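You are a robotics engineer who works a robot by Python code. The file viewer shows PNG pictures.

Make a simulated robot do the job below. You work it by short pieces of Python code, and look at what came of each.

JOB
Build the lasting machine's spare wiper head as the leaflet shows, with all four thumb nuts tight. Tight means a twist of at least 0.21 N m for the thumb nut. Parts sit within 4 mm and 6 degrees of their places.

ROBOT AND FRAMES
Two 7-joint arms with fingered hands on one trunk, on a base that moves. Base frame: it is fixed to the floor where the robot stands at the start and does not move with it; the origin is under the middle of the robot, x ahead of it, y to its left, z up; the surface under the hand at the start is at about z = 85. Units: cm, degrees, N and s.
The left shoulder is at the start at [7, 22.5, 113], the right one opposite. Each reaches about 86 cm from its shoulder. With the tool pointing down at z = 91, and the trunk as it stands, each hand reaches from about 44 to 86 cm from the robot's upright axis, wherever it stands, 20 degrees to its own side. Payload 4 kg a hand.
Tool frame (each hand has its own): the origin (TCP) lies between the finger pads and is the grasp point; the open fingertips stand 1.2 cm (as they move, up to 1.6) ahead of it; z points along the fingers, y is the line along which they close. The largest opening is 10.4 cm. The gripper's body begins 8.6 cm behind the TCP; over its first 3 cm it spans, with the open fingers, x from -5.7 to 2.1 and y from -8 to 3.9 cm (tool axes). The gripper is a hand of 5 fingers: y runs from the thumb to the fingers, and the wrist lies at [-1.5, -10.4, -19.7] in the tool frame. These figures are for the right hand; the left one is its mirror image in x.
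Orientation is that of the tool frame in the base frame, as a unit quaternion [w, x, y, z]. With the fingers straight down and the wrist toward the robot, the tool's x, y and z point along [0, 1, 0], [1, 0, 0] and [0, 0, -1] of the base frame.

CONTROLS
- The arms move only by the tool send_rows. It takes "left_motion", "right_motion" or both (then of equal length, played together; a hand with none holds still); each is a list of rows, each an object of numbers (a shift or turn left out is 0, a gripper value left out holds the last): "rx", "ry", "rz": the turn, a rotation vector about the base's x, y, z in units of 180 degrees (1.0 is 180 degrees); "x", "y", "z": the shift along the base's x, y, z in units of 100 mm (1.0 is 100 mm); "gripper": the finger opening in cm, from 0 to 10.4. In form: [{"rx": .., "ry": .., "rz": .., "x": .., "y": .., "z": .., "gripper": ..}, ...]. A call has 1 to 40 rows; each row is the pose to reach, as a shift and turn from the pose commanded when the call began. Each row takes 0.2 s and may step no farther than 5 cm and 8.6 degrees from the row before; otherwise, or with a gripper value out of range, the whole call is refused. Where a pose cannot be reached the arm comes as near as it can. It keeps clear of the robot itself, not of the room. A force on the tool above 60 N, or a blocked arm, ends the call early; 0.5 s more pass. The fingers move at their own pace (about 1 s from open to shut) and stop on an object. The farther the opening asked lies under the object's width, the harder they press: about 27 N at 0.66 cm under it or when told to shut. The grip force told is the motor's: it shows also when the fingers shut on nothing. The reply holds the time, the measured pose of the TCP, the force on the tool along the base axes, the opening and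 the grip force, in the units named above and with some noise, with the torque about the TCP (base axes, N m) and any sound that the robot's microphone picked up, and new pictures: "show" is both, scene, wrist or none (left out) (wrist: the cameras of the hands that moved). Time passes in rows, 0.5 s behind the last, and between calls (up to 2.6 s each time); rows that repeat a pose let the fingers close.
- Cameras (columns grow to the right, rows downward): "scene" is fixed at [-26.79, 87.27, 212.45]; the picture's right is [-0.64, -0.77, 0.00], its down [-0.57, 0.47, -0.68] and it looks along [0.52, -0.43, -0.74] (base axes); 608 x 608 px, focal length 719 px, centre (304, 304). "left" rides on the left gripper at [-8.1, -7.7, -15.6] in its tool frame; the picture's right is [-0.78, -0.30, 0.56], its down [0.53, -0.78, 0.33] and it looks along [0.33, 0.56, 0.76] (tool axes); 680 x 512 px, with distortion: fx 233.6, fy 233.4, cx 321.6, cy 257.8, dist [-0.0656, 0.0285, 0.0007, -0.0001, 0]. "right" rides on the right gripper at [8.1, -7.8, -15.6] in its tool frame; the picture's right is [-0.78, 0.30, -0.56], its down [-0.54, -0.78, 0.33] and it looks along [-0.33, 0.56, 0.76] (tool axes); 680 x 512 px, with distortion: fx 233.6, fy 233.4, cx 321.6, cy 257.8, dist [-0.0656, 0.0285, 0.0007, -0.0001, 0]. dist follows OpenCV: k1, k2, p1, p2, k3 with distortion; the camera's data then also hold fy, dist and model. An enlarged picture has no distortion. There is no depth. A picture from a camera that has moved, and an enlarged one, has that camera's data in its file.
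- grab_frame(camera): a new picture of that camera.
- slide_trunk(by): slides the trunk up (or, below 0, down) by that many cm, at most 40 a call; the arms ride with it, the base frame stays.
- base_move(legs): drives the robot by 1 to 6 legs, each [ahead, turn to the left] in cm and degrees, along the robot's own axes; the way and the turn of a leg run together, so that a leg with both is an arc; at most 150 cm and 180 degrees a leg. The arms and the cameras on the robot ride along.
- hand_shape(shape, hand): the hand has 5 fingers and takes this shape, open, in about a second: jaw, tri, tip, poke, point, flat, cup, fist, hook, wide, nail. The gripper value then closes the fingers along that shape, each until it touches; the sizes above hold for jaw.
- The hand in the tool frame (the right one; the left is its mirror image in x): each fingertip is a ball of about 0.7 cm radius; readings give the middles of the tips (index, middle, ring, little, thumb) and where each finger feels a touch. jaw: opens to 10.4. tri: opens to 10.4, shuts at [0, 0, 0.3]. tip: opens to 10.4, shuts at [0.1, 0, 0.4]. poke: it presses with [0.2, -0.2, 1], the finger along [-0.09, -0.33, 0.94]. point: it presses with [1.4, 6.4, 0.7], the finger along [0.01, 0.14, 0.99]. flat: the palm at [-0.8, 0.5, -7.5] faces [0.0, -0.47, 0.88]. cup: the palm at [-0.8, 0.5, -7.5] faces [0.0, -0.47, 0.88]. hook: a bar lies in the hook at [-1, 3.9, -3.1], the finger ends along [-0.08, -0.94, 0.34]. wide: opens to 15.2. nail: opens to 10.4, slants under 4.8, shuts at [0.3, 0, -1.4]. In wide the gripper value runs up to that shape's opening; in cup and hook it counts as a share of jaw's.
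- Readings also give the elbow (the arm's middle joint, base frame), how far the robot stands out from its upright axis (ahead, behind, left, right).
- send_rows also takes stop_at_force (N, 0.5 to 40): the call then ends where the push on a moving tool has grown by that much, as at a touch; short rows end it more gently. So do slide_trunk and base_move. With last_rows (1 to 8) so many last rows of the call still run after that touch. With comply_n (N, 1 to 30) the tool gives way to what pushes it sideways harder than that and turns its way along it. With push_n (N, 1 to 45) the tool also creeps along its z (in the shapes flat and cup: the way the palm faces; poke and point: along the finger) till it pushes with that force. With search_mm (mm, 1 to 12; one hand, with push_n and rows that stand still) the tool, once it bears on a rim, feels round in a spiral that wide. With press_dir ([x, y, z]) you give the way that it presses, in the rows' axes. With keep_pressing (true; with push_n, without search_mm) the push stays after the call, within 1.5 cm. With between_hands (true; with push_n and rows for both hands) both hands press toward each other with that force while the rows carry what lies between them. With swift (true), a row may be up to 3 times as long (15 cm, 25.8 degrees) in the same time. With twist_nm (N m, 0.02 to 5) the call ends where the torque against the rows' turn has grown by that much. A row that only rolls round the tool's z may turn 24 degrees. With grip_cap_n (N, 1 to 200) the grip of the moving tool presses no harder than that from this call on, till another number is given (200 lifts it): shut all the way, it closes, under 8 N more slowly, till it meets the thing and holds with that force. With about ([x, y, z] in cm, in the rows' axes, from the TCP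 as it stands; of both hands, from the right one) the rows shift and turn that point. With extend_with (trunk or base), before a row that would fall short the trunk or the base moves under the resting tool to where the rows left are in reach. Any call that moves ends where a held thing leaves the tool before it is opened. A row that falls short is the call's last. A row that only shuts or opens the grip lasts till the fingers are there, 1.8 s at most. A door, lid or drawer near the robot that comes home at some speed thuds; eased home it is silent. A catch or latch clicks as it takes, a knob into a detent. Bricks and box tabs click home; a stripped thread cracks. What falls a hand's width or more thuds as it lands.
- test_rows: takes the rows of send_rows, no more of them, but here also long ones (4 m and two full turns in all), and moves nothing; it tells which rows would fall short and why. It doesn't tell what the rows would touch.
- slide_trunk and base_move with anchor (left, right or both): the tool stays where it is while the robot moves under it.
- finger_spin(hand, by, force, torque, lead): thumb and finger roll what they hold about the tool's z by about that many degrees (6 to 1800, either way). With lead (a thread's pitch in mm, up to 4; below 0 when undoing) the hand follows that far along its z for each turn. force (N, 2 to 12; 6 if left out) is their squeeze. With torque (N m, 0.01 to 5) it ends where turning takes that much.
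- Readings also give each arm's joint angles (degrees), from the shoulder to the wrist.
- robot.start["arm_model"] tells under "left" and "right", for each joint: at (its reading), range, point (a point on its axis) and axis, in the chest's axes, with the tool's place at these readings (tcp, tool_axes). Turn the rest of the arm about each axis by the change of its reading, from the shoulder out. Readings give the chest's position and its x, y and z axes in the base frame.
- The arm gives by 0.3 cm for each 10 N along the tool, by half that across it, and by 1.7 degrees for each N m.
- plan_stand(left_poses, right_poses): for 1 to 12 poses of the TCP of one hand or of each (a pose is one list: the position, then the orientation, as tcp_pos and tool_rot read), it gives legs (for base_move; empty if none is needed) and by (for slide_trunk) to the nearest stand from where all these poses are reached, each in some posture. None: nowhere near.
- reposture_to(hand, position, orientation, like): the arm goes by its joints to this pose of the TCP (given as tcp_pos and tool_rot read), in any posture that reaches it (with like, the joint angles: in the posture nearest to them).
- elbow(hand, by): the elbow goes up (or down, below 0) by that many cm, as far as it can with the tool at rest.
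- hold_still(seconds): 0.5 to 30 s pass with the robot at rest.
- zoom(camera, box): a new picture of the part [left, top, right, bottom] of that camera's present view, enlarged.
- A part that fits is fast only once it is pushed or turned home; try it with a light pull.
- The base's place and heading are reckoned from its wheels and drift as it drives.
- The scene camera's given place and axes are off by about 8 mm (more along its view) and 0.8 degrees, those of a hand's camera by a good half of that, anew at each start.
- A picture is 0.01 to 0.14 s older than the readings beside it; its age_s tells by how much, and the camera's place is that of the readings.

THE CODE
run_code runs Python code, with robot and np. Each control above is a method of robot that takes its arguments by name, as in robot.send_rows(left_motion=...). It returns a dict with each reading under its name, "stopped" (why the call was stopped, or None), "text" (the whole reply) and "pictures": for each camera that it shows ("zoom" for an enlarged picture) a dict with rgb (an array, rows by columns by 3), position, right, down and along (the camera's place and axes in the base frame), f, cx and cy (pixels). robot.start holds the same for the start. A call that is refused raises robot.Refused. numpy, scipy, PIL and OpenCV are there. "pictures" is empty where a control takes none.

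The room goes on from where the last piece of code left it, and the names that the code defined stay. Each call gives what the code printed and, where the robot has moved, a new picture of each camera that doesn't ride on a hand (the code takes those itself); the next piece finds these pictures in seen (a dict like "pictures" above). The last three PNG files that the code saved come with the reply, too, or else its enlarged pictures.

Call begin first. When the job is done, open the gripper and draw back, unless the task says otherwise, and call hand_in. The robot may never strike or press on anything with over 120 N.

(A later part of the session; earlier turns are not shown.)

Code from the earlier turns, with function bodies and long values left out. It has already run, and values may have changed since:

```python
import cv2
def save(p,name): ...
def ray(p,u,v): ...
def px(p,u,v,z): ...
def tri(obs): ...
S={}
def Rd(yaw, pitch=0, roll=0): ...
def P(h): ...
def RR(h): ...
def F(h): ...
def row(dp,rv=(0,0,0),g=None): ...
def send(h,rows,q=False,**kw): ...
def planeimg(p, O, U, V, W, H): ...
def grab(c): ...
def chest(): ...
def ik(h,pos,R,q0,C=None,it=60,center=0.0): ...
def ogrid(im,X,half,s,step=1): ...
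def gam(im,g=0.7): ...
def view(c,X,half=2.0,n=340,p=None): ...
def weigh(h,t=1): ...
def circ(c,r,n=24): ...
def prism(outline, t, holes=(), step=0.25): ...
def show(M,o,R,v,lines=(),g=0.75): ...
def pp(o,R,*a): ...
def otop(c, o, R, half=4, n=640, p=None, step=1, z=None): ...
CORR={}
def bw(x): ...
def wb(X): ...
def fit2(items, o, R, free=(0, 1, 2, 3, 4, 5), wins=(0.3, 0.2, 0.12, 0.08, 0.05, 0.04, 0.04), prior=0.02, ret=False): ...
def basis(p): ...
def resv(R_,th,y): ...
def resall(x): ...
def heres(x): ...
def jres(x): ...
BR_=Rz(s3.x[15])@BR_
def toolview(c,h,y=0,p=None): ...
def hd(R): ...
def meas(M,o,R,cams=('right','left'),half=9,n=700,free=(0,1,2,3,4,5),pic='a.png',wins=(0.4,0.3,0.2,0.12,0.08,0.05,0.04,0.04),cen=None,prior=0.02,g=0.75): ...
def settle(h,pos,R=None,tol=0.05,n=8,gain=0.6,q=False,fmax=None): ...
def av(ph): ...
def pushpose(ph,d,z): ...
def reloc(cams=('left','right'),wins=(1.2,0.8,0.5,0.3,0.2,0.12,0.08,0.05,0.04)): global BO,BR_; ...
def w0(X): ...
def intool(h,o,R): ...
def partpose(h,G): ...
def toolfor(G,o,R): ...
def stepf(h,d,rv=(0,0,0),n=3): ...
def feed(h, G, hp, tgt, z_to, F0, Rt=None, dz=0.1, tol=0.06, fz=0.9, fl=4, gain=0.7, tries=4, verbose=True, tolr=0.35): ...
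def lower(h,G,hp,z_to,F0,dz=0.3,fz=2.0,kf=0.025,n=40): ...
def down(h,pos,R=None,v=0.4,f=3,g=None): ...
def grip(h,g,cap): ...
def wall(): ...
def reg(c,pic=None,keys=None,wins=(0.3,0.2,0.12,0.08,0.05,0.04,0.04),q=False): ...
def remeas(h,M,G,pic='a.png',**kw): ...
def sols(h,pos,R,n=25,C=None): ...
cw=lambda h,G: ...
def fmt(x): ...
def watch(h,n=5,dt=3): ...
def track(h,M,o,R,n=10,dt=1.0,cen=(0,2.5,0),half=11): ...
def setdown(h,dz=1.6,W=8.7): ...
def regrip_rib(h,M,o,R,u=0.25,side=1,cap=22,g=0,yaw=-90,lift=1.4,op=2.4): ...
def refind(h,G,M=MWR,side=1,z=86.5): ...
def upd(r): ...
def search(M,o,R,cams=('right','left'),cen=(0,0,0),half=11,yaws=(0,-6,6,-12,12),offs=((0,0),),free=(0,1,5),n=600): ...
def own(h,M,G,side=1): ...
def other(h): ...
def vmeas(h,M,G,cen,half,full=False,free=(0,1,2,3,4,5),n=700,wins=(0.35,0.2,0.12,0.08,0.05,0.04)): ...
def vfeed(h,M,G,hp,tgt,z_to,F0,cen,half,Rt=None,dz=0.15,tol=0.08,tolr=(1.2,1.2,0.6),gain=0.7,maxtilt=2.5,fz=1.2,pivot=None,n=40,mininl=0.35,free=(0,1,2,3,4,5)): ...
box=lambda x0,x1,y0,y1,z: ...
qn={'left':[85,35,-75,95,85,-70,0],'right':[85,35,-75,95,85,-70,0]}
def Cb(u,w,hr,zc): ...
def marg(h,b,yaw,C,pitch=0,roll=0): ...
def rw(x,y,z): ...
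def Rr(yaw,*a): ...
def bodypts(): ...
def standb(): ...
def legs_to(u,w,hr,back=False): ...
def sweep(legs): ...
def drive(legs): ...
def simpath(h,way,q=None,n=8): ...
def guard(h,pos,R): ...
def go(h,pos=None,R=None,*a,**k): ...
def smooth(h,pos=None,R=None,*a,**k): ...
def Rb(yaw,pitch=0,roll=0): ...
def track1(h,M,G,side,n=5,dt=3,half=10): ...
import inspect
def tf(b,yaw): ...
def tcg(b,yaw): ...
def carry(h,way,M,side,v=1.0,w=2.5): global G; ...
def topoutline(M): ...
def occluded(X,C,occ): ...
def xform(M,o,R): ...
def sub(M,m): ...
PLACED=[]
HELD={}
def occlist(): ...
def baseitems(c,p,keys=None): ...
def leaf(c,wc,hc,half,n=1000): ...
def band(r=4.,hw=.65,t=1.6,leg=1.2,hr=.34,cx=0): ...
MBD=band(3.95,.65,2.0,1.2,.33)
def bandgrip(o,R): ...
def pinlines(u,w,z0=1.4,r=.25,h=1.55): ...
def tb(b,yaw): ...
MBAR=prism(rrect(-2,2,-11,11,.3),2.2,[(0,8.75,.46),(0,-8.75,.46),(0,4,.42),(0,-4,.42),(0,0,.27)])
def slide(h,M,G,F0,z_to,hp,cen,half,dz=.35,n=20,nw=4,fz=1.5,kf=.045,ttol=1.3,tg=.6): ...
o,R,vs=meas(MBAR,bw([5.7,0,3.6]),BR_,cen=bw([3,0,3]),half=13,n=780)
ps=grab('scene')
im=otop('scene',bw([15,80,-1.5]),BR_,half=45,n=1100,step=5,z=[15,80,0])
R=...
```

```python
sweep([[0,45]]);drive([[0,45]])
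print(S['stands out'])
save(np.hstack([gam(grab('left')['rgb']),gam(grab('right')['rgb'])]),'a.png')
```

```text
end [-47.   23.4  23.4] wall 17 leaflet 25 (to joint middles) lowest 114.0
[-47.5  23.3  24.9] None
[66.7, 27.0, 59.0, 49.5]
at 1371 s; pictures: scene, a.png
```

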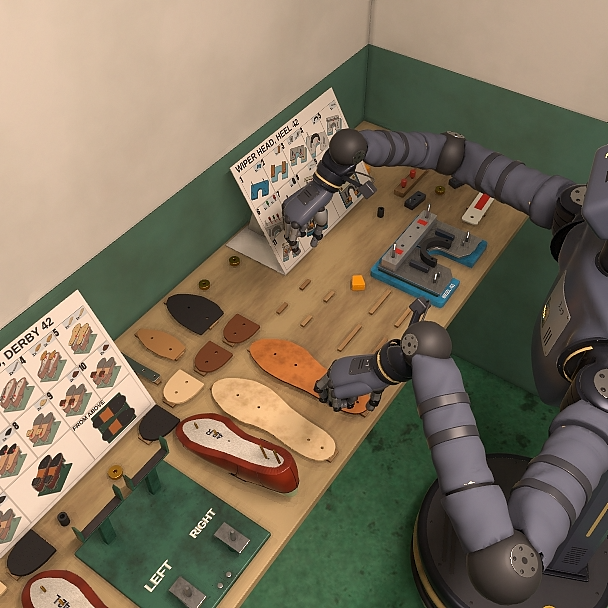

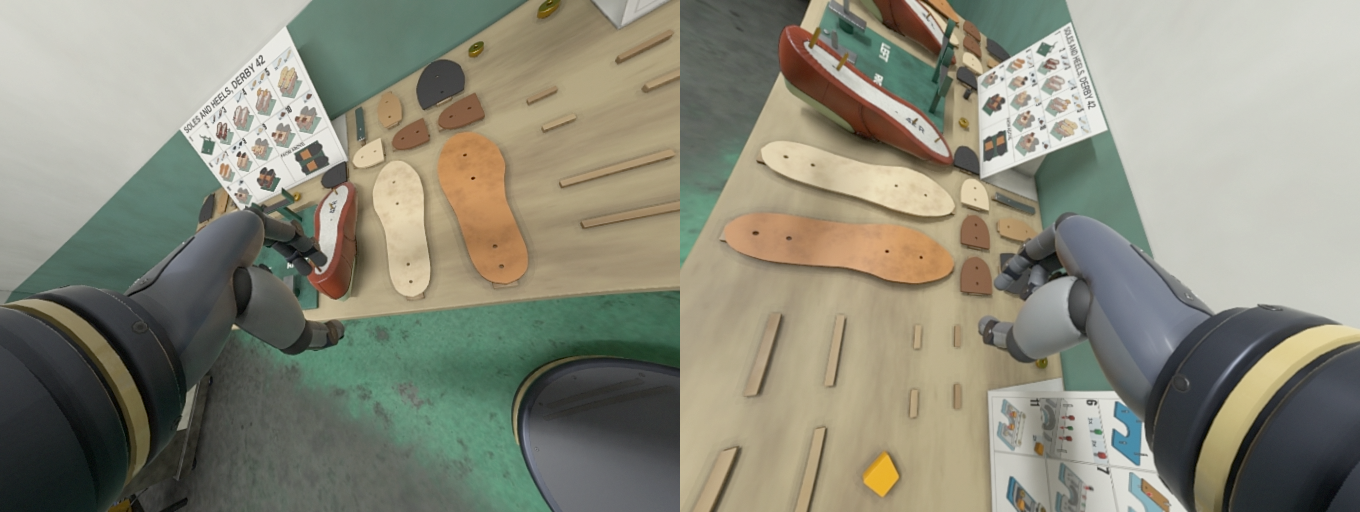

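```python
p=grab('left')
for uv in((210,378),(187,502),(195,470)): 
    d=ray(p,*uv);print(wb(p['position']+d*(0-p['position'][2])/d[2]).round(0))
go('left',rw(52,12,116),Rr(25,15,0),fine=False)
p=grab('left');save(p,'l.png')
im,zz=None,None
Xc=bw([-60,110,-87.16]);s=4.;half=110
im=planeimg(p,Xc+half*BR_[:,1]+half*BR_[:,0],-BR_[:,1]/s,-BR_[:,0]/s,880,880)
save(ogrid(gam(im),np.array([-60,110,0.]),half,s,20),'a.png')
```

```text
[-41. 249. -87.]
[-120.  251.  -87.]
[-102.  249.  -87.]
L t1373 p [ 33.24  32.52 115.81] yaw 65.5 z [ 0.109  0.24  -0.965] F [1.0, 0.3, 0.0] T [-0.03, 0.02, 0.0] gap 4.79 gf 0.1 stop: None
at 1373 s; pictures: scene, l.png, a.png
```

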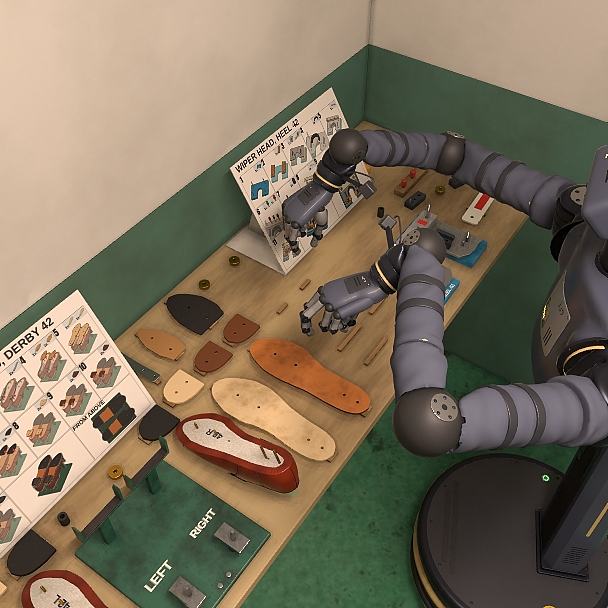

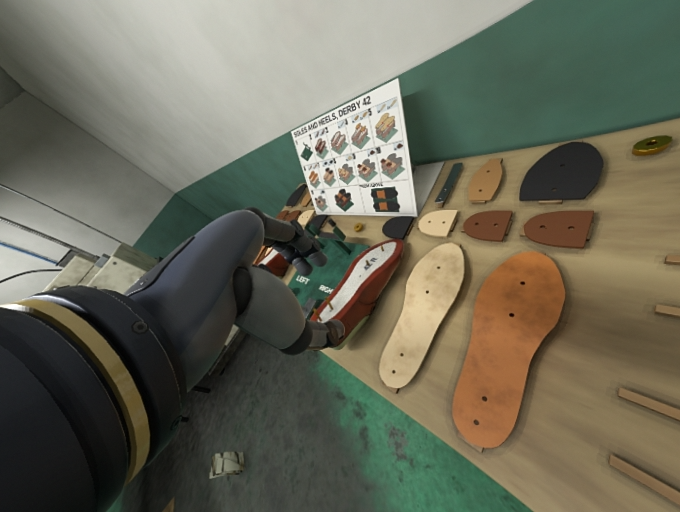

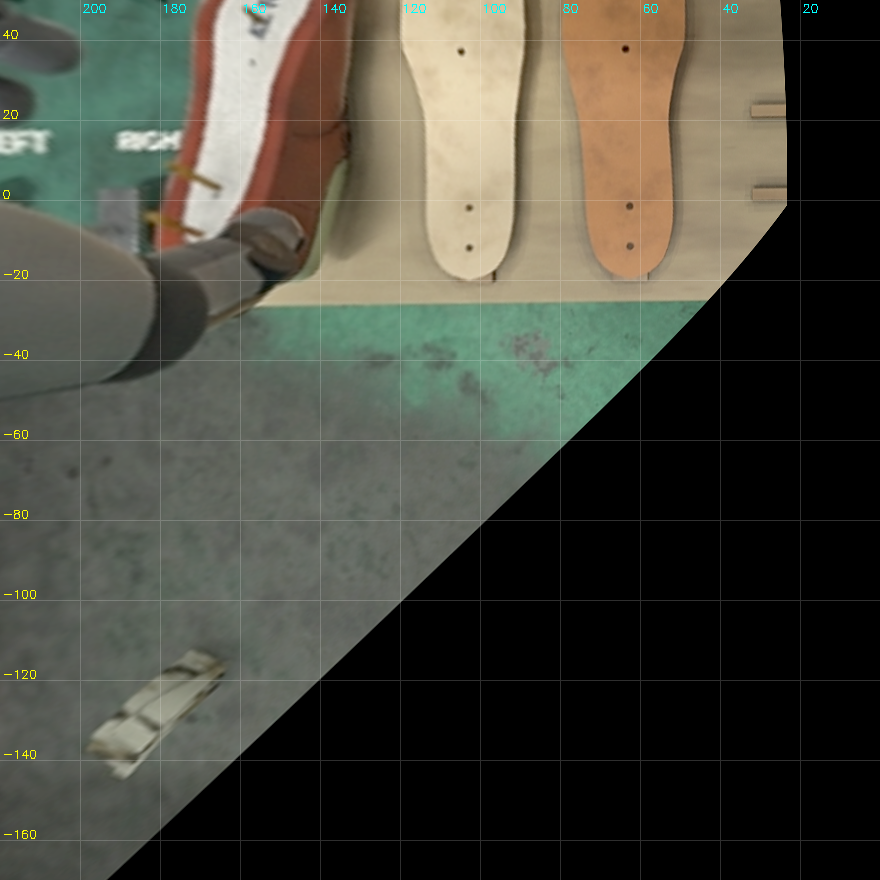

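```python
go('left',rw(52,16,113),Rr(0),fine=False)
go('right',rw(52,-16,113),Rr(0),fine=False)
legs=legs_to(-45,79,0);print(legs);sweep(legs);drive(legs)
save(np.hstack([gam(grab('left')['rgb']),gam(grab('right')['rgb'])]),'a.png')
```

```text
L t1375 p [ 30.53  35.61 113.01] yaw 40.8 z [ 0.  0. -1.] F [0.2, -0.6, -0.1] T [0.0, -0.01, 0.01] gap 4.79 gf 0.0 stop: None
R t1377 p [ 51.42  11.36 113.01] yaw 40.8 z [-0.001  0.003 -1.   ] F [-0.9, 0.0, 0.0] T [0.01, 0.0, 0.01] gap 2.43 gf 0.2 stop: None
[[0, 62.53777641160181], [55.73484270393662, 0], [0, -87.42951288243202]]
end [-45.  79.   0.] wall 44 leaflet 32 (to joint middles) lowest 117.0
[-46.5  79.1  -1.9] None
at 1387 s; pictures: scene, a.png
```

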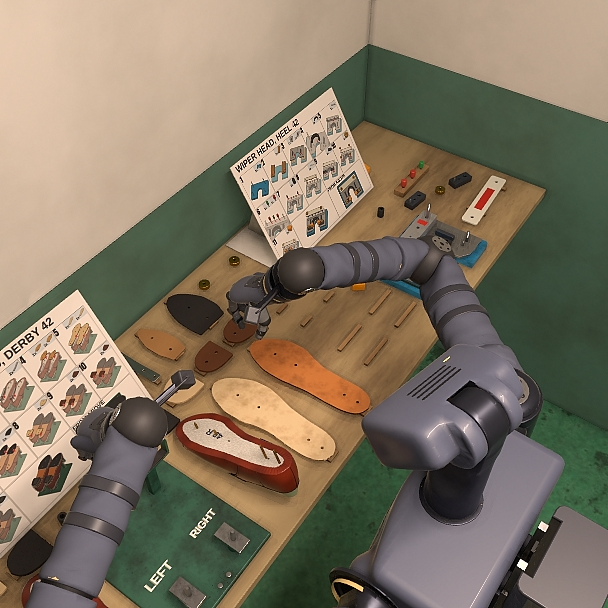

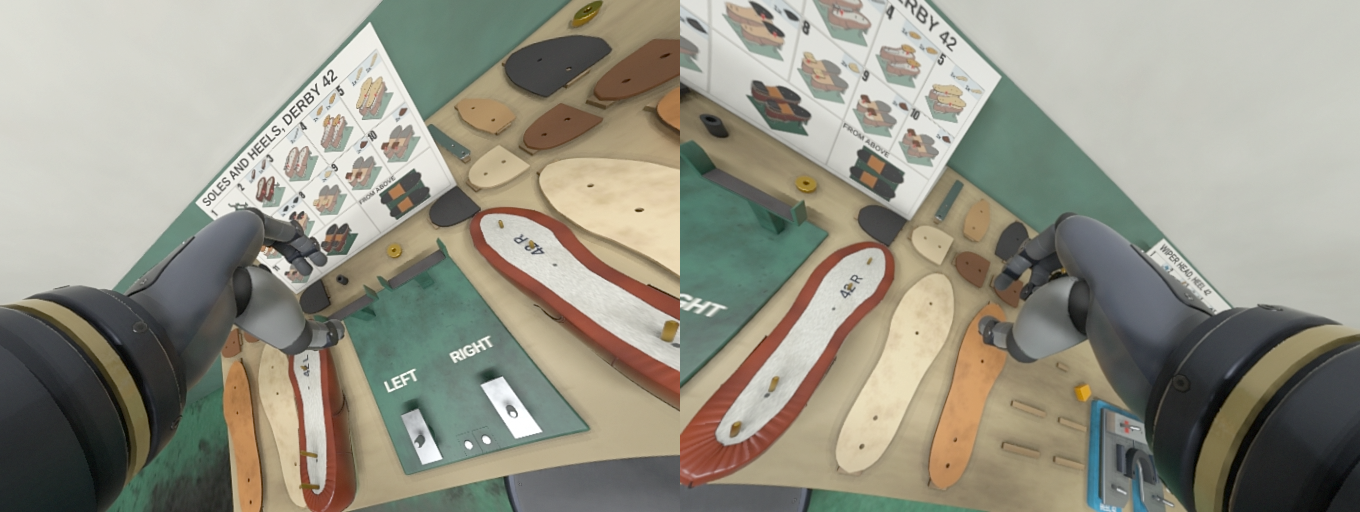

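```python
upd(robot.hand_shape(shape='tip',hand='left'))
go('left',bw([19,105,19]),Rb(-5),g=3.2,fine=False)
go('right',bw([18,74,19]),Rb(15),fine=False)
vl=view('left',bw([20,94,2]),14,800);vr=view('right',bw([20,94,2]),14,800)
save(np.hstack([gam(vl['rgb']),gam(vr['rgb'])]),'a.png')
```

```text
L t1391 p [ 43.25  86.28 106.07] yaw 10.9 z [-0.003 -0.003 -1.   ] F [0.2, -0.1, -0.5] T [0.01, 0.01, 0.01] gap 3.1 gf 0.1 stop: None
R t1393 p [ 50.78  56.18 106.12] yaw 30.9 z [ 0.003 -0.002 -1.   ] F [-0.7, -1.1, 0.3] T [0.01, 0.02, 0.0] gap 2.43 gf 0.0 stop: None
at 1393 s; pictures: scene, a.png
```

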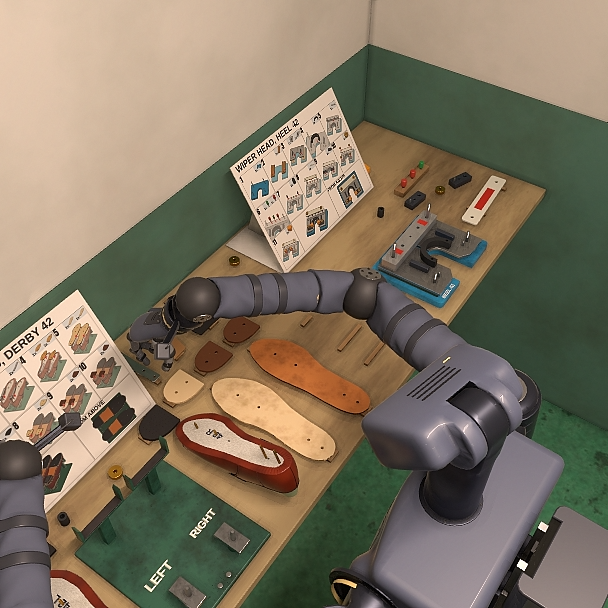

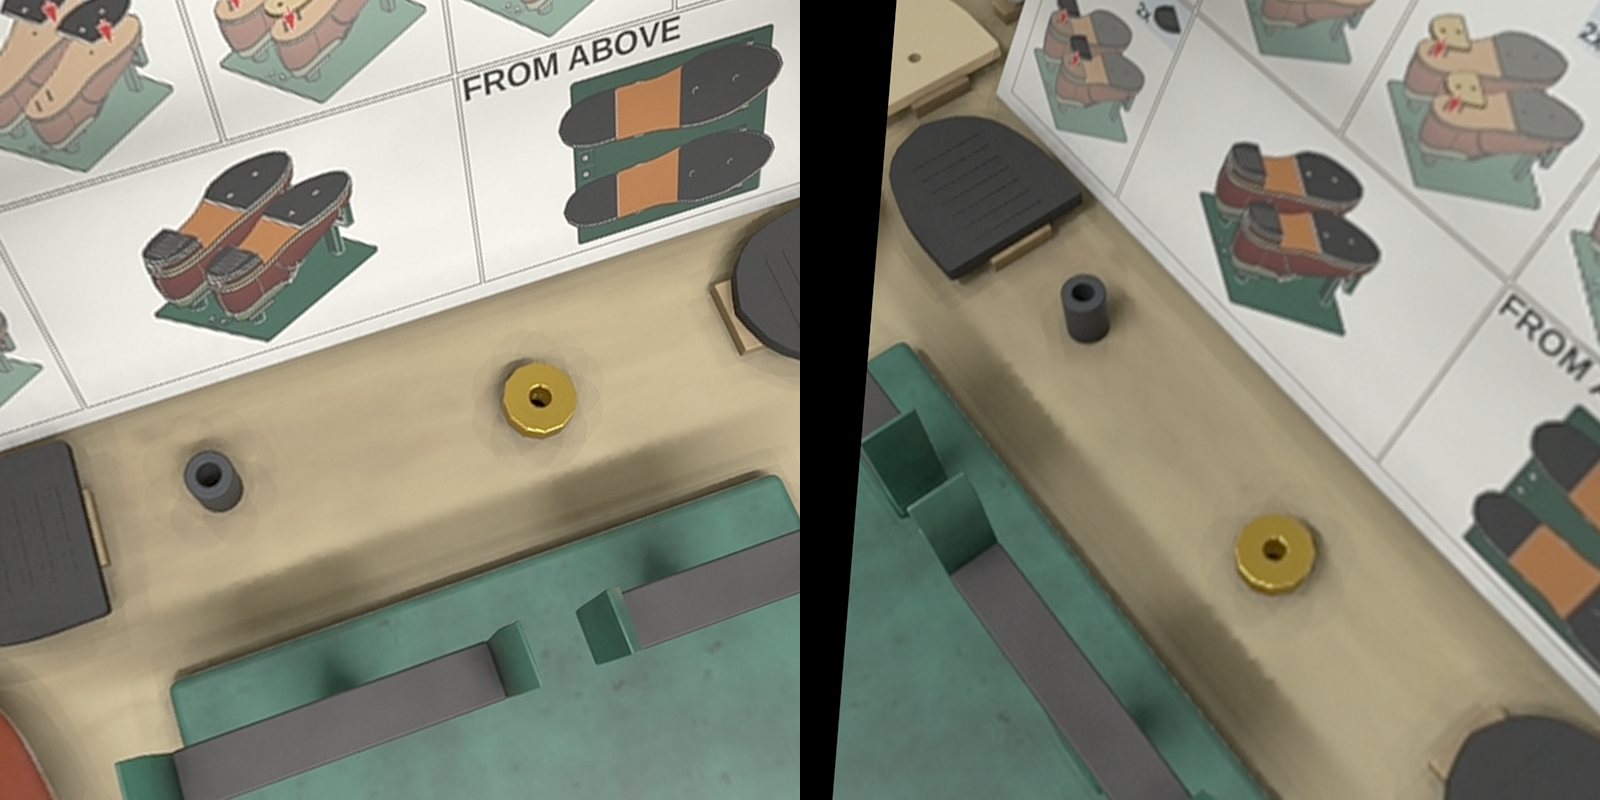

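```python
for n,a,b in [('sleeve',(209,472),(283,293)),('nut',(539,396),(474,549)),('tab rear top',(617,589),(162,474)),('leaf',(482,282),(581,461)),('jig corner',(174,682),(106,343))]:
    X,e=tri([(vl,*a),(vr,*b)]);print(n,wb(X).round(2),e)
def cyl(r,t,rh=None,n=24,step=.12):
    return prism(circ([0,0,0],r,n),t,[(0,0,rh)] if rh else (),step=step)
Xs=tri([(vl,209,472),(vr,283,293)])[0];Xn=tri([(vl,539,396),(vr,474,549)])[0]
vs=[view(c,Xs-[0,0,1],2,380) for c in('left','right')];vn=[view(c,Xn-[0,0,.5],2,380) for c in('left','right')]
MSL=cyl(.85,2.3,.47);MN=cyl(1.35,1.2,.4)
os_,_,i1=fit2([(MSL,v) for v in vs],Xs,np.eye(3),free=(0,1,2));on_,_,i2=fit2([(MN,v) for v in vn],Xn,np.eye(3),free=(0,1,2));print(wb(os_),i1,wb(on_),i2)
save(np.hstack([show(MSL,os_,np.eye(3),v,g=.6) for v in vs]+[show(MN,on_,np.eye(3),v) for v in vn]),'a.png')
```

```text
sleeve [ 20.05 101.17   0.57] [np.float64(0.07), np.float64(0.07)]
nut [19.13 88.78 -0.32] [np.float64(0.04), np.float64(0.04)]
tab rear top [10.94 91.78 11.66] [np.float64(0.01), np.float64(0.01)]
leaf [24.5  89.02 -0.8 ] [np.float64(0.04), np.float64(0.04)]
jig corner [ 13.68 104.5   -0.86] [np.float64(0.02), np.float64(0.02)]
[ 20.0179018  101.21591472   0.42815856] 0.6822429906542056 [19.1350467  88.70635085 -0.39188371] 0.6686046511627907
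at 1393 s; pictures: a.png
```

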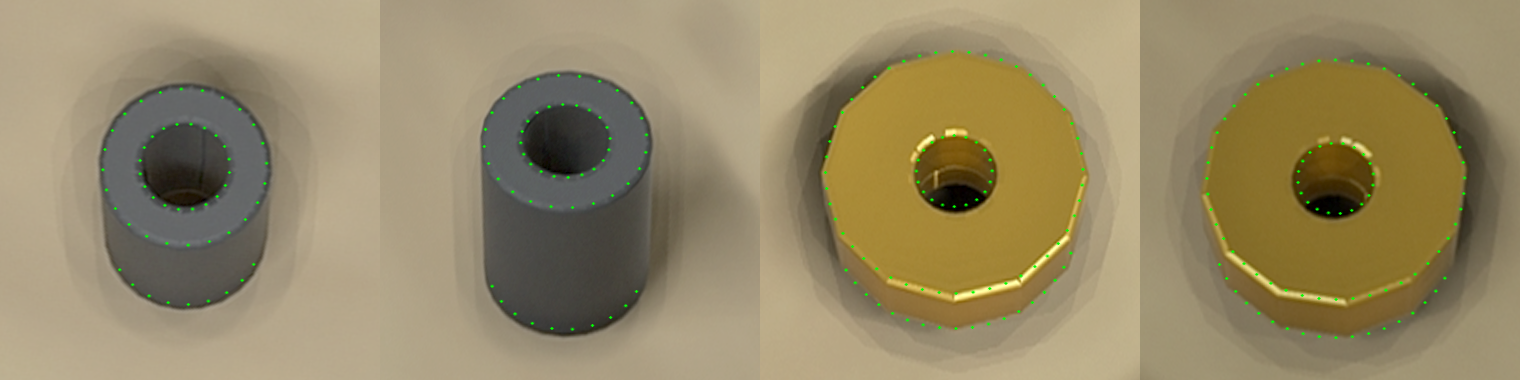

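```python
def cyl(r,t,rh=None,n=40,step=.12):
    return prism(circ([0,0,0],r,n),t,[(0,0,rh)] if rh else (),step=step)
MSL=cyl(.89,2.4,.47);MN=cyl(1.35,1.2,.42)
Xs,Xn=os_,on_
for uv in((118,762),(173,752),(520,622),(541,686),(577,611),(597,663)): print(wb(px(vl,*uv,bw([0,0,11.66])[2])).round(1),end=' ')
print()
C=chest();print([marg('left',wb(Xs),y,C) for y in(-100,-90,-75,-45)],[marg('right',wb(Xn),y,C) for y in(0,20)])
go('left',bw([14,110,19]),Rb(-50),fine=False)
go('right',bw([19,88.7,17]),Rb(0),g=3.8,fine=False)
down('right',Xn+[0,0,5],Rb(0),v=1)
v=view('right',Xn-[0,0,.5],2.5,400);o,_,inl=fit2([(MN,v)],Xn,np.eye(3),free=(0,1),wins=(.5,.3,.15,.08,.05));print(wb(o),inl)
v2=view('left',bw([17,90,8]),14,800)
save(np.hstack([cv2.resize(show(MN,o,np.eye(3),v),(800,800)),gam(v2['rgb'])]),'a.png');Xn=o
```

```text
[ 11.1 103.7  11.7] [ 10.9 102.5  11.7] [11.  94.2 11.7] [ 9.5 94.3 11.7] [10.8 92.9 11.7] [ 9.6 92.9 11.7] 
['  5 ', ' 30 ', ' 42 ', ' 60 '] [' 14 ', ' 19 ']
L t1395 p [ 36.98  89.68 106.2 ] yaw -34.1 z [ 0.004  0.002 -1.   ] F [0.1, 0.0, 0.3] T [-0.02, 0.02, 0.02] gap 3.14 gf 0.0 stop: None
R t1397 p [ 47.74  70.54 104.18] yaw 15.7 z [-0.006 -0.001 -1.   ] F [0.8, 0.0, -0.7] T [0.0, 0.01, 0.03] gap 3.72 gf 0.1 stop: None
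R t1402 p [47.91 70.74 91.72] yaw 16.4 z [-0.004 -0.002 -1.   ] F [0.9, 0.2, 0.4] T [-0.05, -0.01, 0.04] gap 3.72 gf 0.0 stop: None
[19.24638193 88.8053295  -0.39188371] 0.7236842105263158
at 1402 s; pictures: scene, a.png
```

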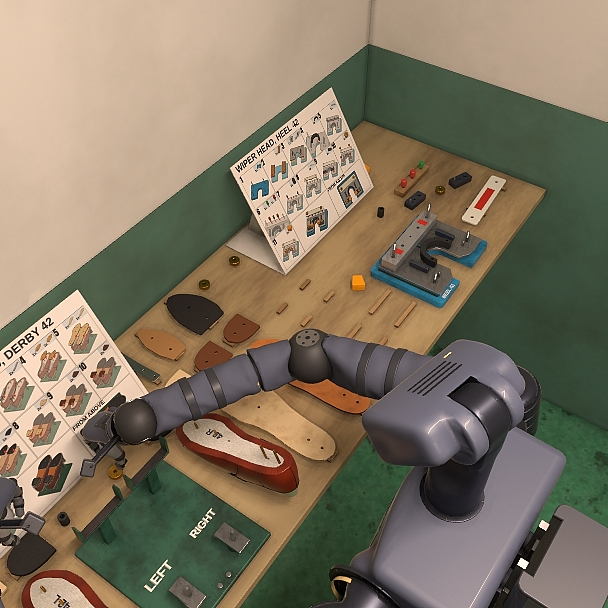

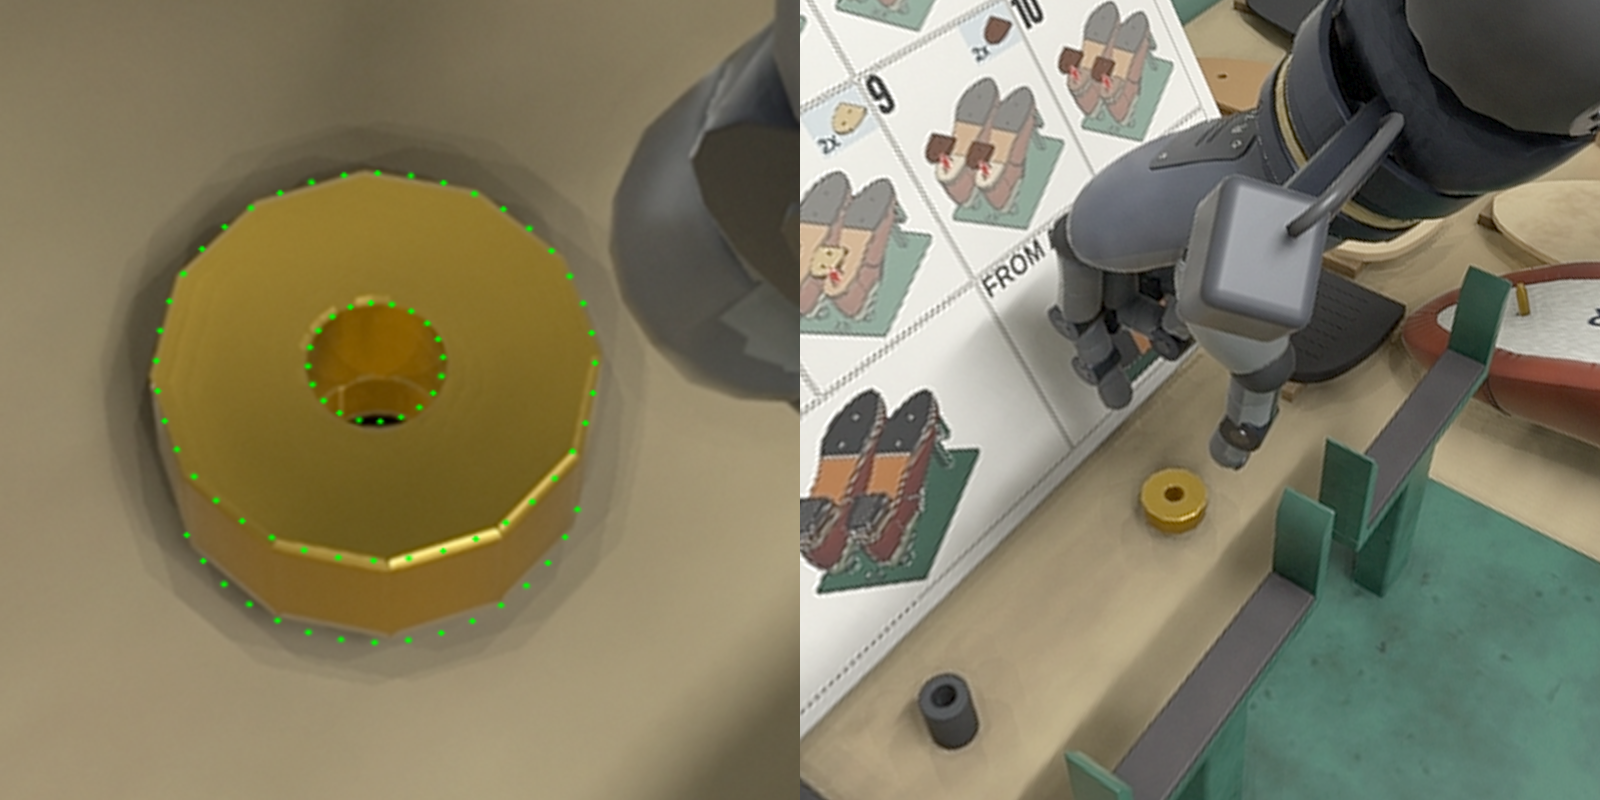

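```python
settle('right',Xn+[0,0,1.7],Rb(0),tol=.08,n=5,gain=.8,q=True)
v=view('right',Xn-[0,0,.5],2.5,400);Xn,_,inl=fit2([(MN,v)],Xn,np.eye(3),free=(0,1),wins=(.3,.15,.08,.05));print(wb(Xn),inl,(P('right')-Xn).round(2))
down('right',Xn+[0,0,-.2],Rb(0),v=.3,f=2.5)
send('right',[row([0,0,0],g=0)]*2,grip_cap_n=9,q=True);print('shut',(RR('right').T@(P('right')-Xn)).round(2),S['right_gripper_force'],S['right_finger_gap'],F('right'),fmt(S.get('right_touch')))
send('right',[row([0,0,0.25*i]) for i in range(1,7)],q=True)
weigh('right',1)
vv=[view('right',P('right'),3,500),view('left',P('right'),3,500)]
save(np.hstack([gam(v['rgb']) for v in vv]),'a.png')
```

```text
[19.00712238 88.89121435 -0.39188371] 0.7662337662337663 [0.11 0.16 1.65]
R t1407 p [47.81 70.67 86.6 ] yaw 15.8 z [-0.004 -0.002 -1.   ] F [-0.5, 0.9, 0.0] T [0.0, -0.03, 0.0] gap 3.72 gf 0.1 stop: None
shut [-0.15  0.07  0.18] 8.9 1.96 [-0.1 -1.1  0.1] (0.04 1.11 0.47) - - - (0.05 -1.50 0.34)
mean F [-0.12, 0.14, -0.48] T [-0.03, -0.03, -0.01] gap 1.91 touch [[-0.02, 1.16, 0.38], None, None, None, [0.12, -1.41, 0.29]]
at 1411 s; pictures: scene, a.png
```

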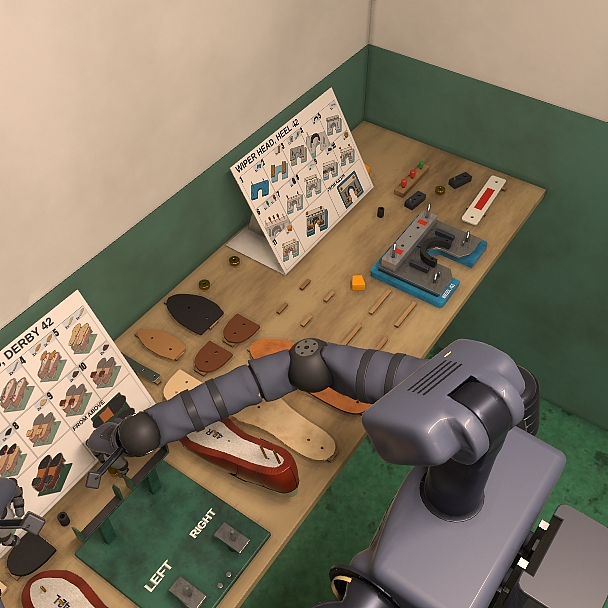

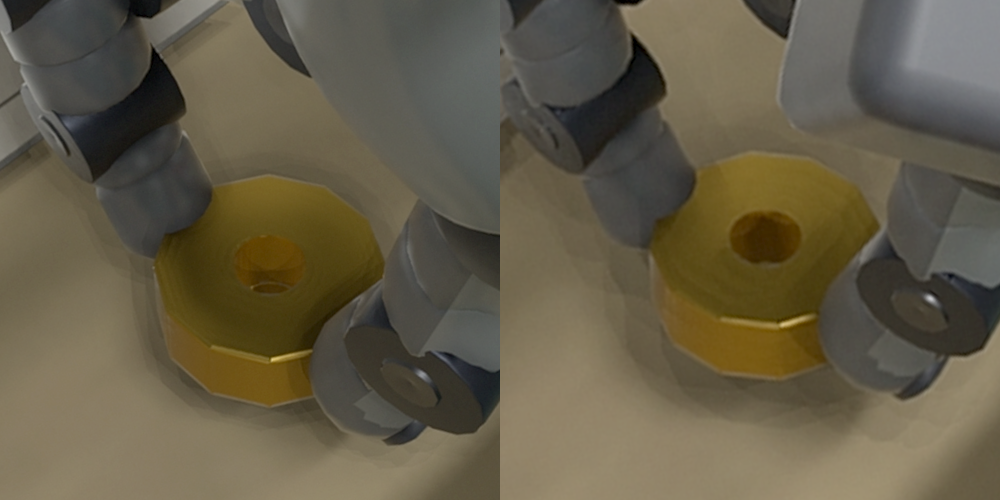

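```python
go('left',bw([14,113,21]),Rb(-70),fine=False)
smooth('right',bw([19,88.7,17]),Rb(0),v=1.5,q=True)
smooth('right',bw([17,76,17]),Rb(10),v=1.5,q=True);print(S['right_finger_gap'],S['right_gripper_force'])
go('left',bw([20,101.2,17]),Rb(-85),g=3.0,fine=False)
down('left',Xs+[0,0,5],Rb(-85),v=1)
v=view('left',Xs-[0,0,1],2.5,400);o,_,inl=fit2([(MSL,v)],Xs,np.eye(3),free=(0,1),wins=(.5,.3,.15,.08,.05));print(wb(o),inl)
v2=view('right',bw([19,101,9]),14,800)
save(np.hstack([cv2.resize(show(MSL,o,np.eye(3),v),(800,800)),gam(v2['rgb'])]),'a.png');Xs=o
```

```text
L t1412 p [ 36.44  92.66 108.08] yaw -54.1 z [ 0.  0. -1.] F [-0.4, 0.6, -0.6] T [0.03, 0.0, 0.03] gap 3.14 gf 0.0 stop: None
1.91 9.4
L t1421 p [ 45.12  82.96 104.3 ] yaw -68.7 z [-0.004 -0.001 -1.   ] F [-1.0, 0.2, -0.4] T [-0.01, 0.01, 0.03] gap 3.08 gf 0.0 stop: None
L t1426 p [45.29 82.86 92.57] yaw -69.3 z [-0.004 -0.001 -1.   ] F [-0.1, 0.0, -0.7] T [-0.02, 0.0, 0.01] gap 3.08 gf 0.1 stop: None
[ 19.98770807 101.18231172   0.42815856] 0.987012987012987
at 1426 s; pictures: scene, a.png
```

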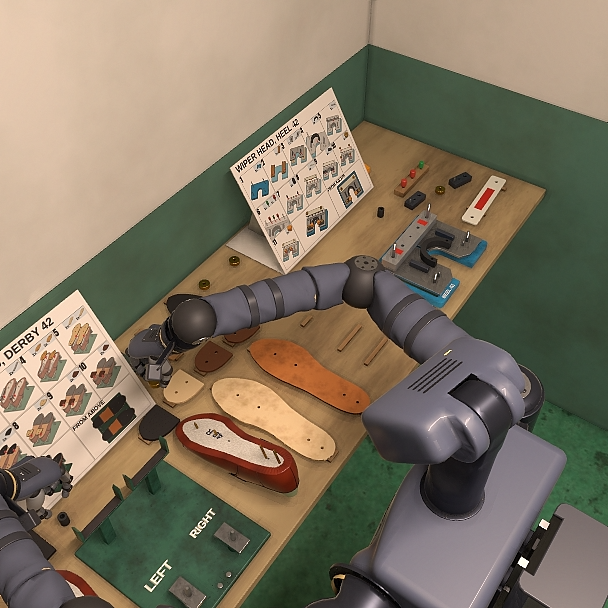

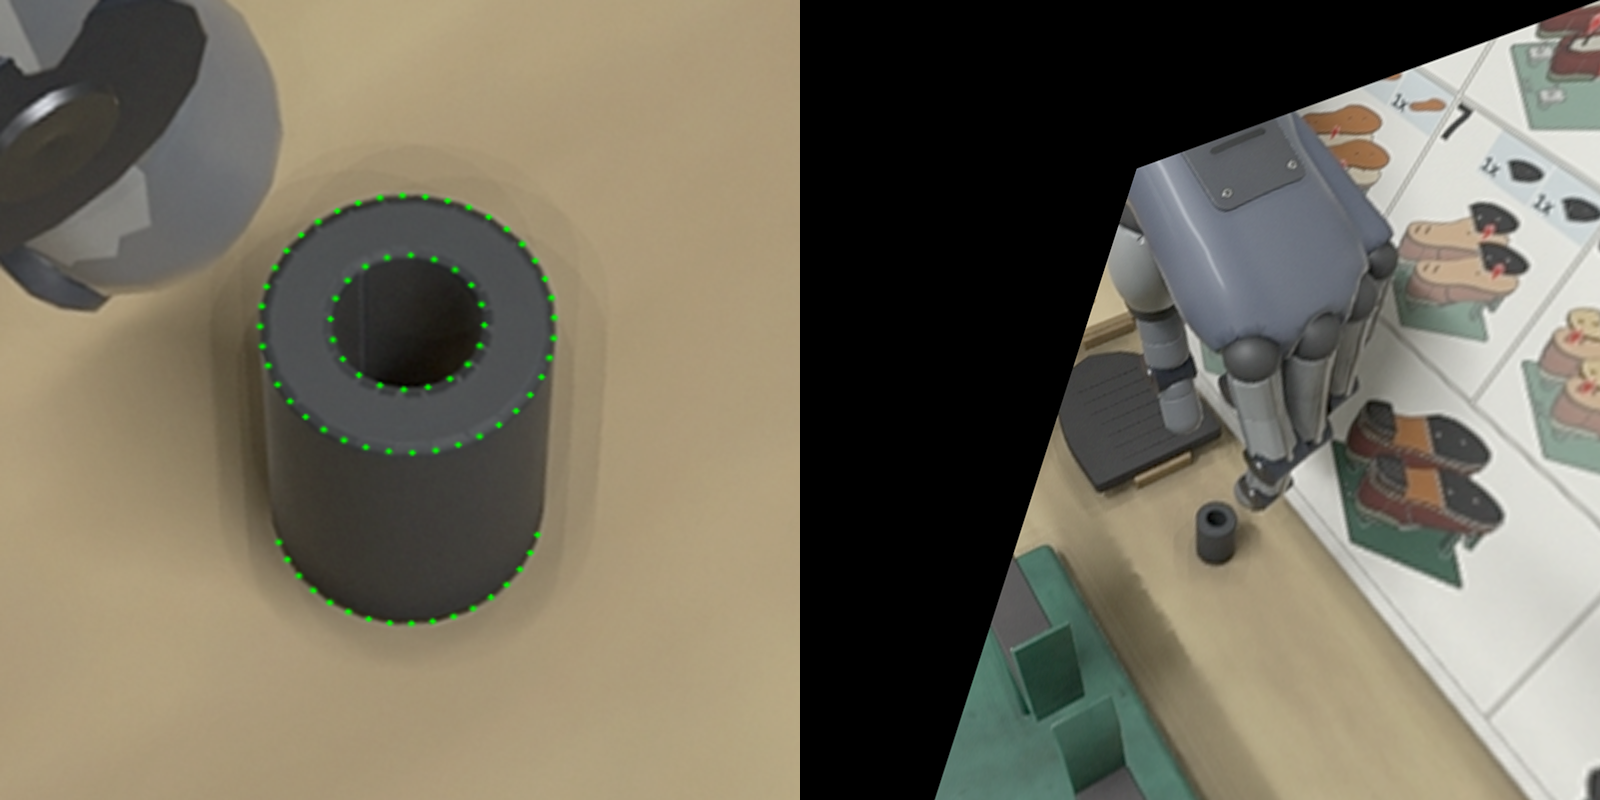

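```python
Rg=Rb(-85)
down('left',Xs+[0,0,1.7],Rg,v=.5)
settle('left',Xs+[0,0,1.7],Rg,tol=.06,n=5,gain=.8,q=True)
v=view('left',Xs-[0,0,1],2.5,400);Xs,_,inl=fit2([(MSL,v)],Xs,np.eye(3),free=(0,1),wins=(.3,.15,.08,.05));print(wb(Xs),inl,(P('left')-Xs).round(2))
down('left',Xs+[0,0,-.4],Rg,v=.3,f=2.5)
settle('left',Xs+[0,0,-.4],Rg,tol=.06,n=4,gain=.8,q=True)
send('left',[row([0,0,0],g=0)]*2,grip_cap_n=7,q=True);print('shut',(RR('left').T@(P('left')-Xs)).round(2),S['left_gripper_force'],S['left_finger_gap'],F('left'),fmt(S.get('left_touch')))
Gs=intool('left',Xs,np.eye(3))
send('left',[row([0,0,0.25*i]) for i in range(1,7)],q=True)
weigh('left',1)
o,R=partpose('left',Gs);vv=[view(c,o-[0,0,1],3,500) for c in('left','right')]
o,R,inl=fit2([(MSL,v) for v in vv],o,R,free=(0,1,2,3,4));pp(wb(o),BR_.T@R,inl);Gs=intool('left',o,R);print(Gs[0])
save(np.hstack([show(MSL,o,R,v,g=.6) for v in vv]),'a.png')
```

```text
L t1428 p [45.14 82.96 89.27] yaw -69.1 z [ 0.006  0.001 -1.   ] F [0.5, -0.3, -0.6] T [0.0, -0.03, 0.01] gap 3.08 gf 0.2 stop: None
[ 20.06283944 101.38468388   0.42815856] 0.961038961038961 [-0.13 -0.22  1.55]
L t1432 p [45.39 83.05 87.09] yaw -69.1 z [-0.006 -0.001 -1.   ] F [-0.3, 1.1, 0.1] T [-0.04, -0.02, 0.01] gap 3.08 gf 0.0 stop: None
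shut [0.02 0.06 0.56] 6.5 1.17 [ 0.2 -0.5  0. ] (-0.16 0.82 0.41) - - - (-0.02 -0.77 0.38)
mean F [-0.04, 0.23, -0.2] T [0.0, 0.02, 0.0] gap 1.16 touch [[-0.03, 0.78, 0.41], None, None, None, [0.03, -0.8, 0.26]]
o [ 19.99 101.48   1.76] yaw -15.94 tilt [-2.59 -2.44] 0.6818181818181818
[ 0.01180524 -0.13605765 -0.43666956]
at 1438 s; pictures: scene, a.png
```

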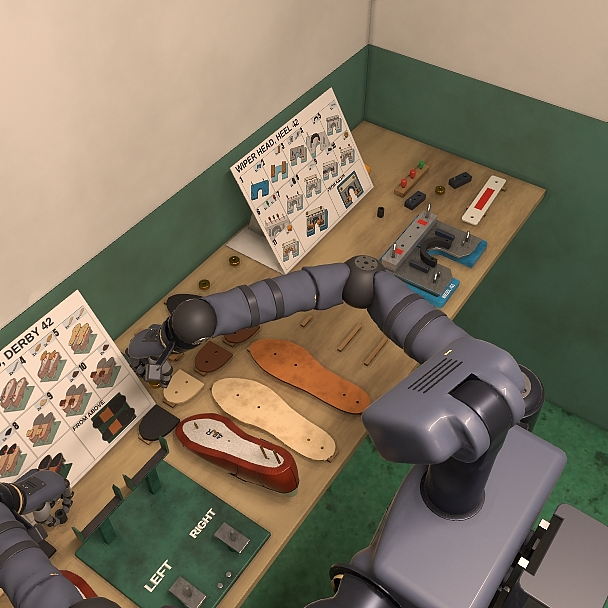

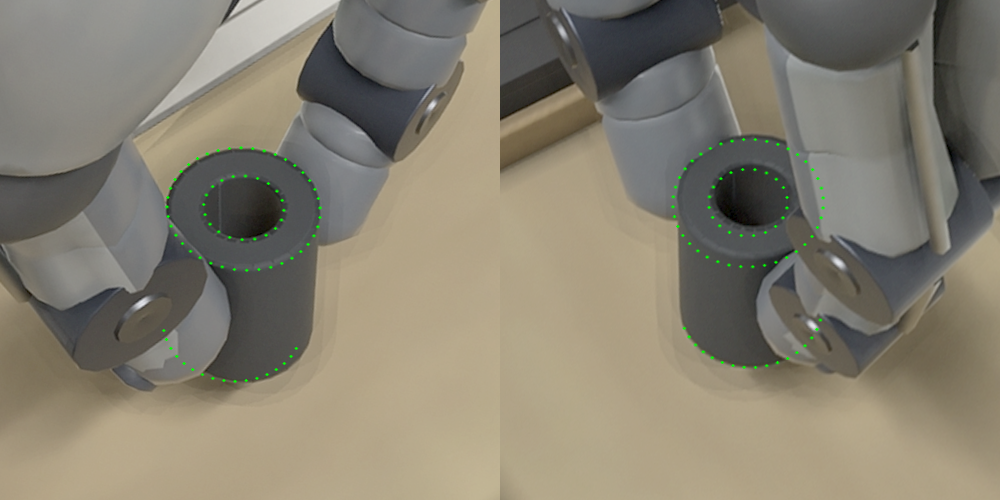

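```python
smooth('left',bw([19.5,101.4,20]),v=1.5,q=True)
smooth('left',rw(52,16,113),Rr(-10),v=2,w=4,q=True)
smooth('right',rw(52,-14,113),Rr(0),v=2,w=4,q=True)
print(S['left_finger_gap'],S['left_gripper_force'],S['right_finger_gap'],S['right_gripper_force'])
def mg(h,b,yaw,C,pitch=0,roll=0):
    q,e,m,el=ik(h,bw(b),Rd(hd(BR_)+yaw,pitch,roll),qn[h],C,center=1,it=45)
    return ('%d'%m if e<.1 else '-')+('/%d'%(wb(el)[1]+44.4) if h=='right' and wb(el)[1]<-29 else '')
for stand in [(-42.5,20,-20,116),(-42,24,-28,116),(-40,26,-33,116),(-43,18,-22,116),(-41,22,-30,116),(-44,20,-28,116)]:
    C=Cb(*stand)
    print(stand,'pins',[mg('right',[19.5,w,3],-25,C) for w in(-21,-26,-31)],'holes',[mg('right',[5.75,w,7],-25,C) for w in(-4,4)],'strip',mg('right',[-2,-29,-.7],0,C),mg('right',[5.75,0,8],0,C),'clamp',mg('right',[8,-33.3,0],0,C),mg('right',[-5.75,-6.6,4],0,C),mg('left',[-5.75,6.6,4],0,C),'pad2',mg('right',[32.7,-21.6,0],-20,C),'Lnut',mg('left',[5.75,8.75,8],-45,C),mg('left',[-5.75,8.75,5],-45,C),mg('left',[40,28,0],-20,C),mg('left',[41,39,0],0,C))
```

```text
1.04 6.9 1.82 9.0
(-42.5, 20, -20, 116) pins ['49', '52', '52'] holes ['28', '25'] strip 39/8 31 clamp 63/10 9/10 17 pad2 - Lnut 23 7 46 48
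(-42, 24, -28, 116) pins ['38', '38', '25'] holes ['32', '29'] strip 51/13 38 clamp 58 16/14 17 pad2 - Lnut 20 6 58 59
(-40, 26, -33, 116) pins ['33', '32', '5'] holes ['34', '30'] strip 56 38 clamp 51 18 17 pad2 - Lnut 16 4 61 58
(-43, 18, -22, 116) pins ['44', '47', '48'] holes ['28', '26'] strip 39/6 35 clamp 62/9 11/9 14 pad2 - Lnut 19 3 48 48
(-41, 22, -30, 116) pins ['36', '37', '34'] holes ['31', '28'] strip 48/11 37 clamp 60/14 15/12 15 pad2 - Lnut 14 1 62 60
(-44, 20, -28, 116) pins ['32', '33', '24'] holes ['31', '28'] strip 49/9 41 clamp 58/13 18/11 14 pad2 - Lnut 18 2 52 52
at 1451 s; pictures: scene
```

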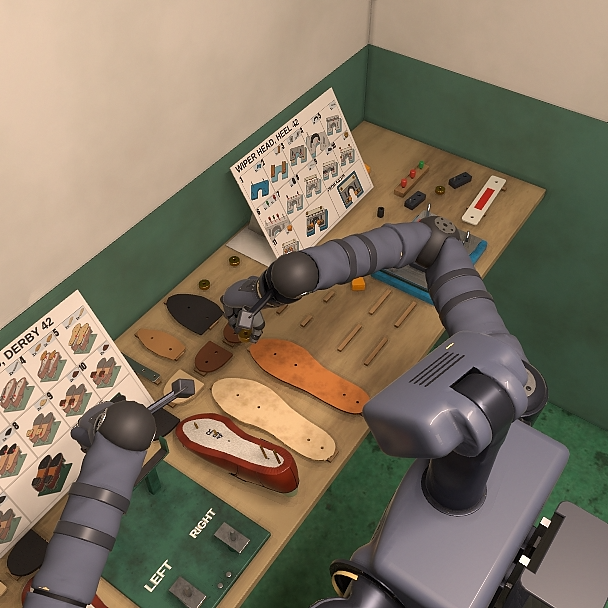

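```python
vv=[view('right',P('right'),3,400),view('left',P('left'),3,400)]
legs=legs_to(-42,24.5,-28,back=True);print(legs);sweep(legs)
drive(legs)
print(S['left_finger_gap'],S['left_gripper_force'],S['right_finger_gap'],S['right_gripper_force'],wall())
vv+=[view('right',P('right'),3,400),view('left',P('left'),3,400)]
save(np.hstack([gam(v['rgb']) for v in vv]),'a.png')
save(np.hstack([gam(grab('left')['rgb']),gam(grab('right')['rgb'])]),'b.png')
```

```text
[[0, 96.63442793641559], [-54.7834160837046, 0], [0, -122.72616440724578]]
end [-42.   24.5 -28. ] wall 15 leaflet 29 (to joint middles) lowest 117.0
[-40.5  24.3 -28.8] None
1.09 7.3 1.8 9.8 (np.float64(15.1), np.float64(35.1))
at 1464 s; pictures: scene, a.png, b.png
```

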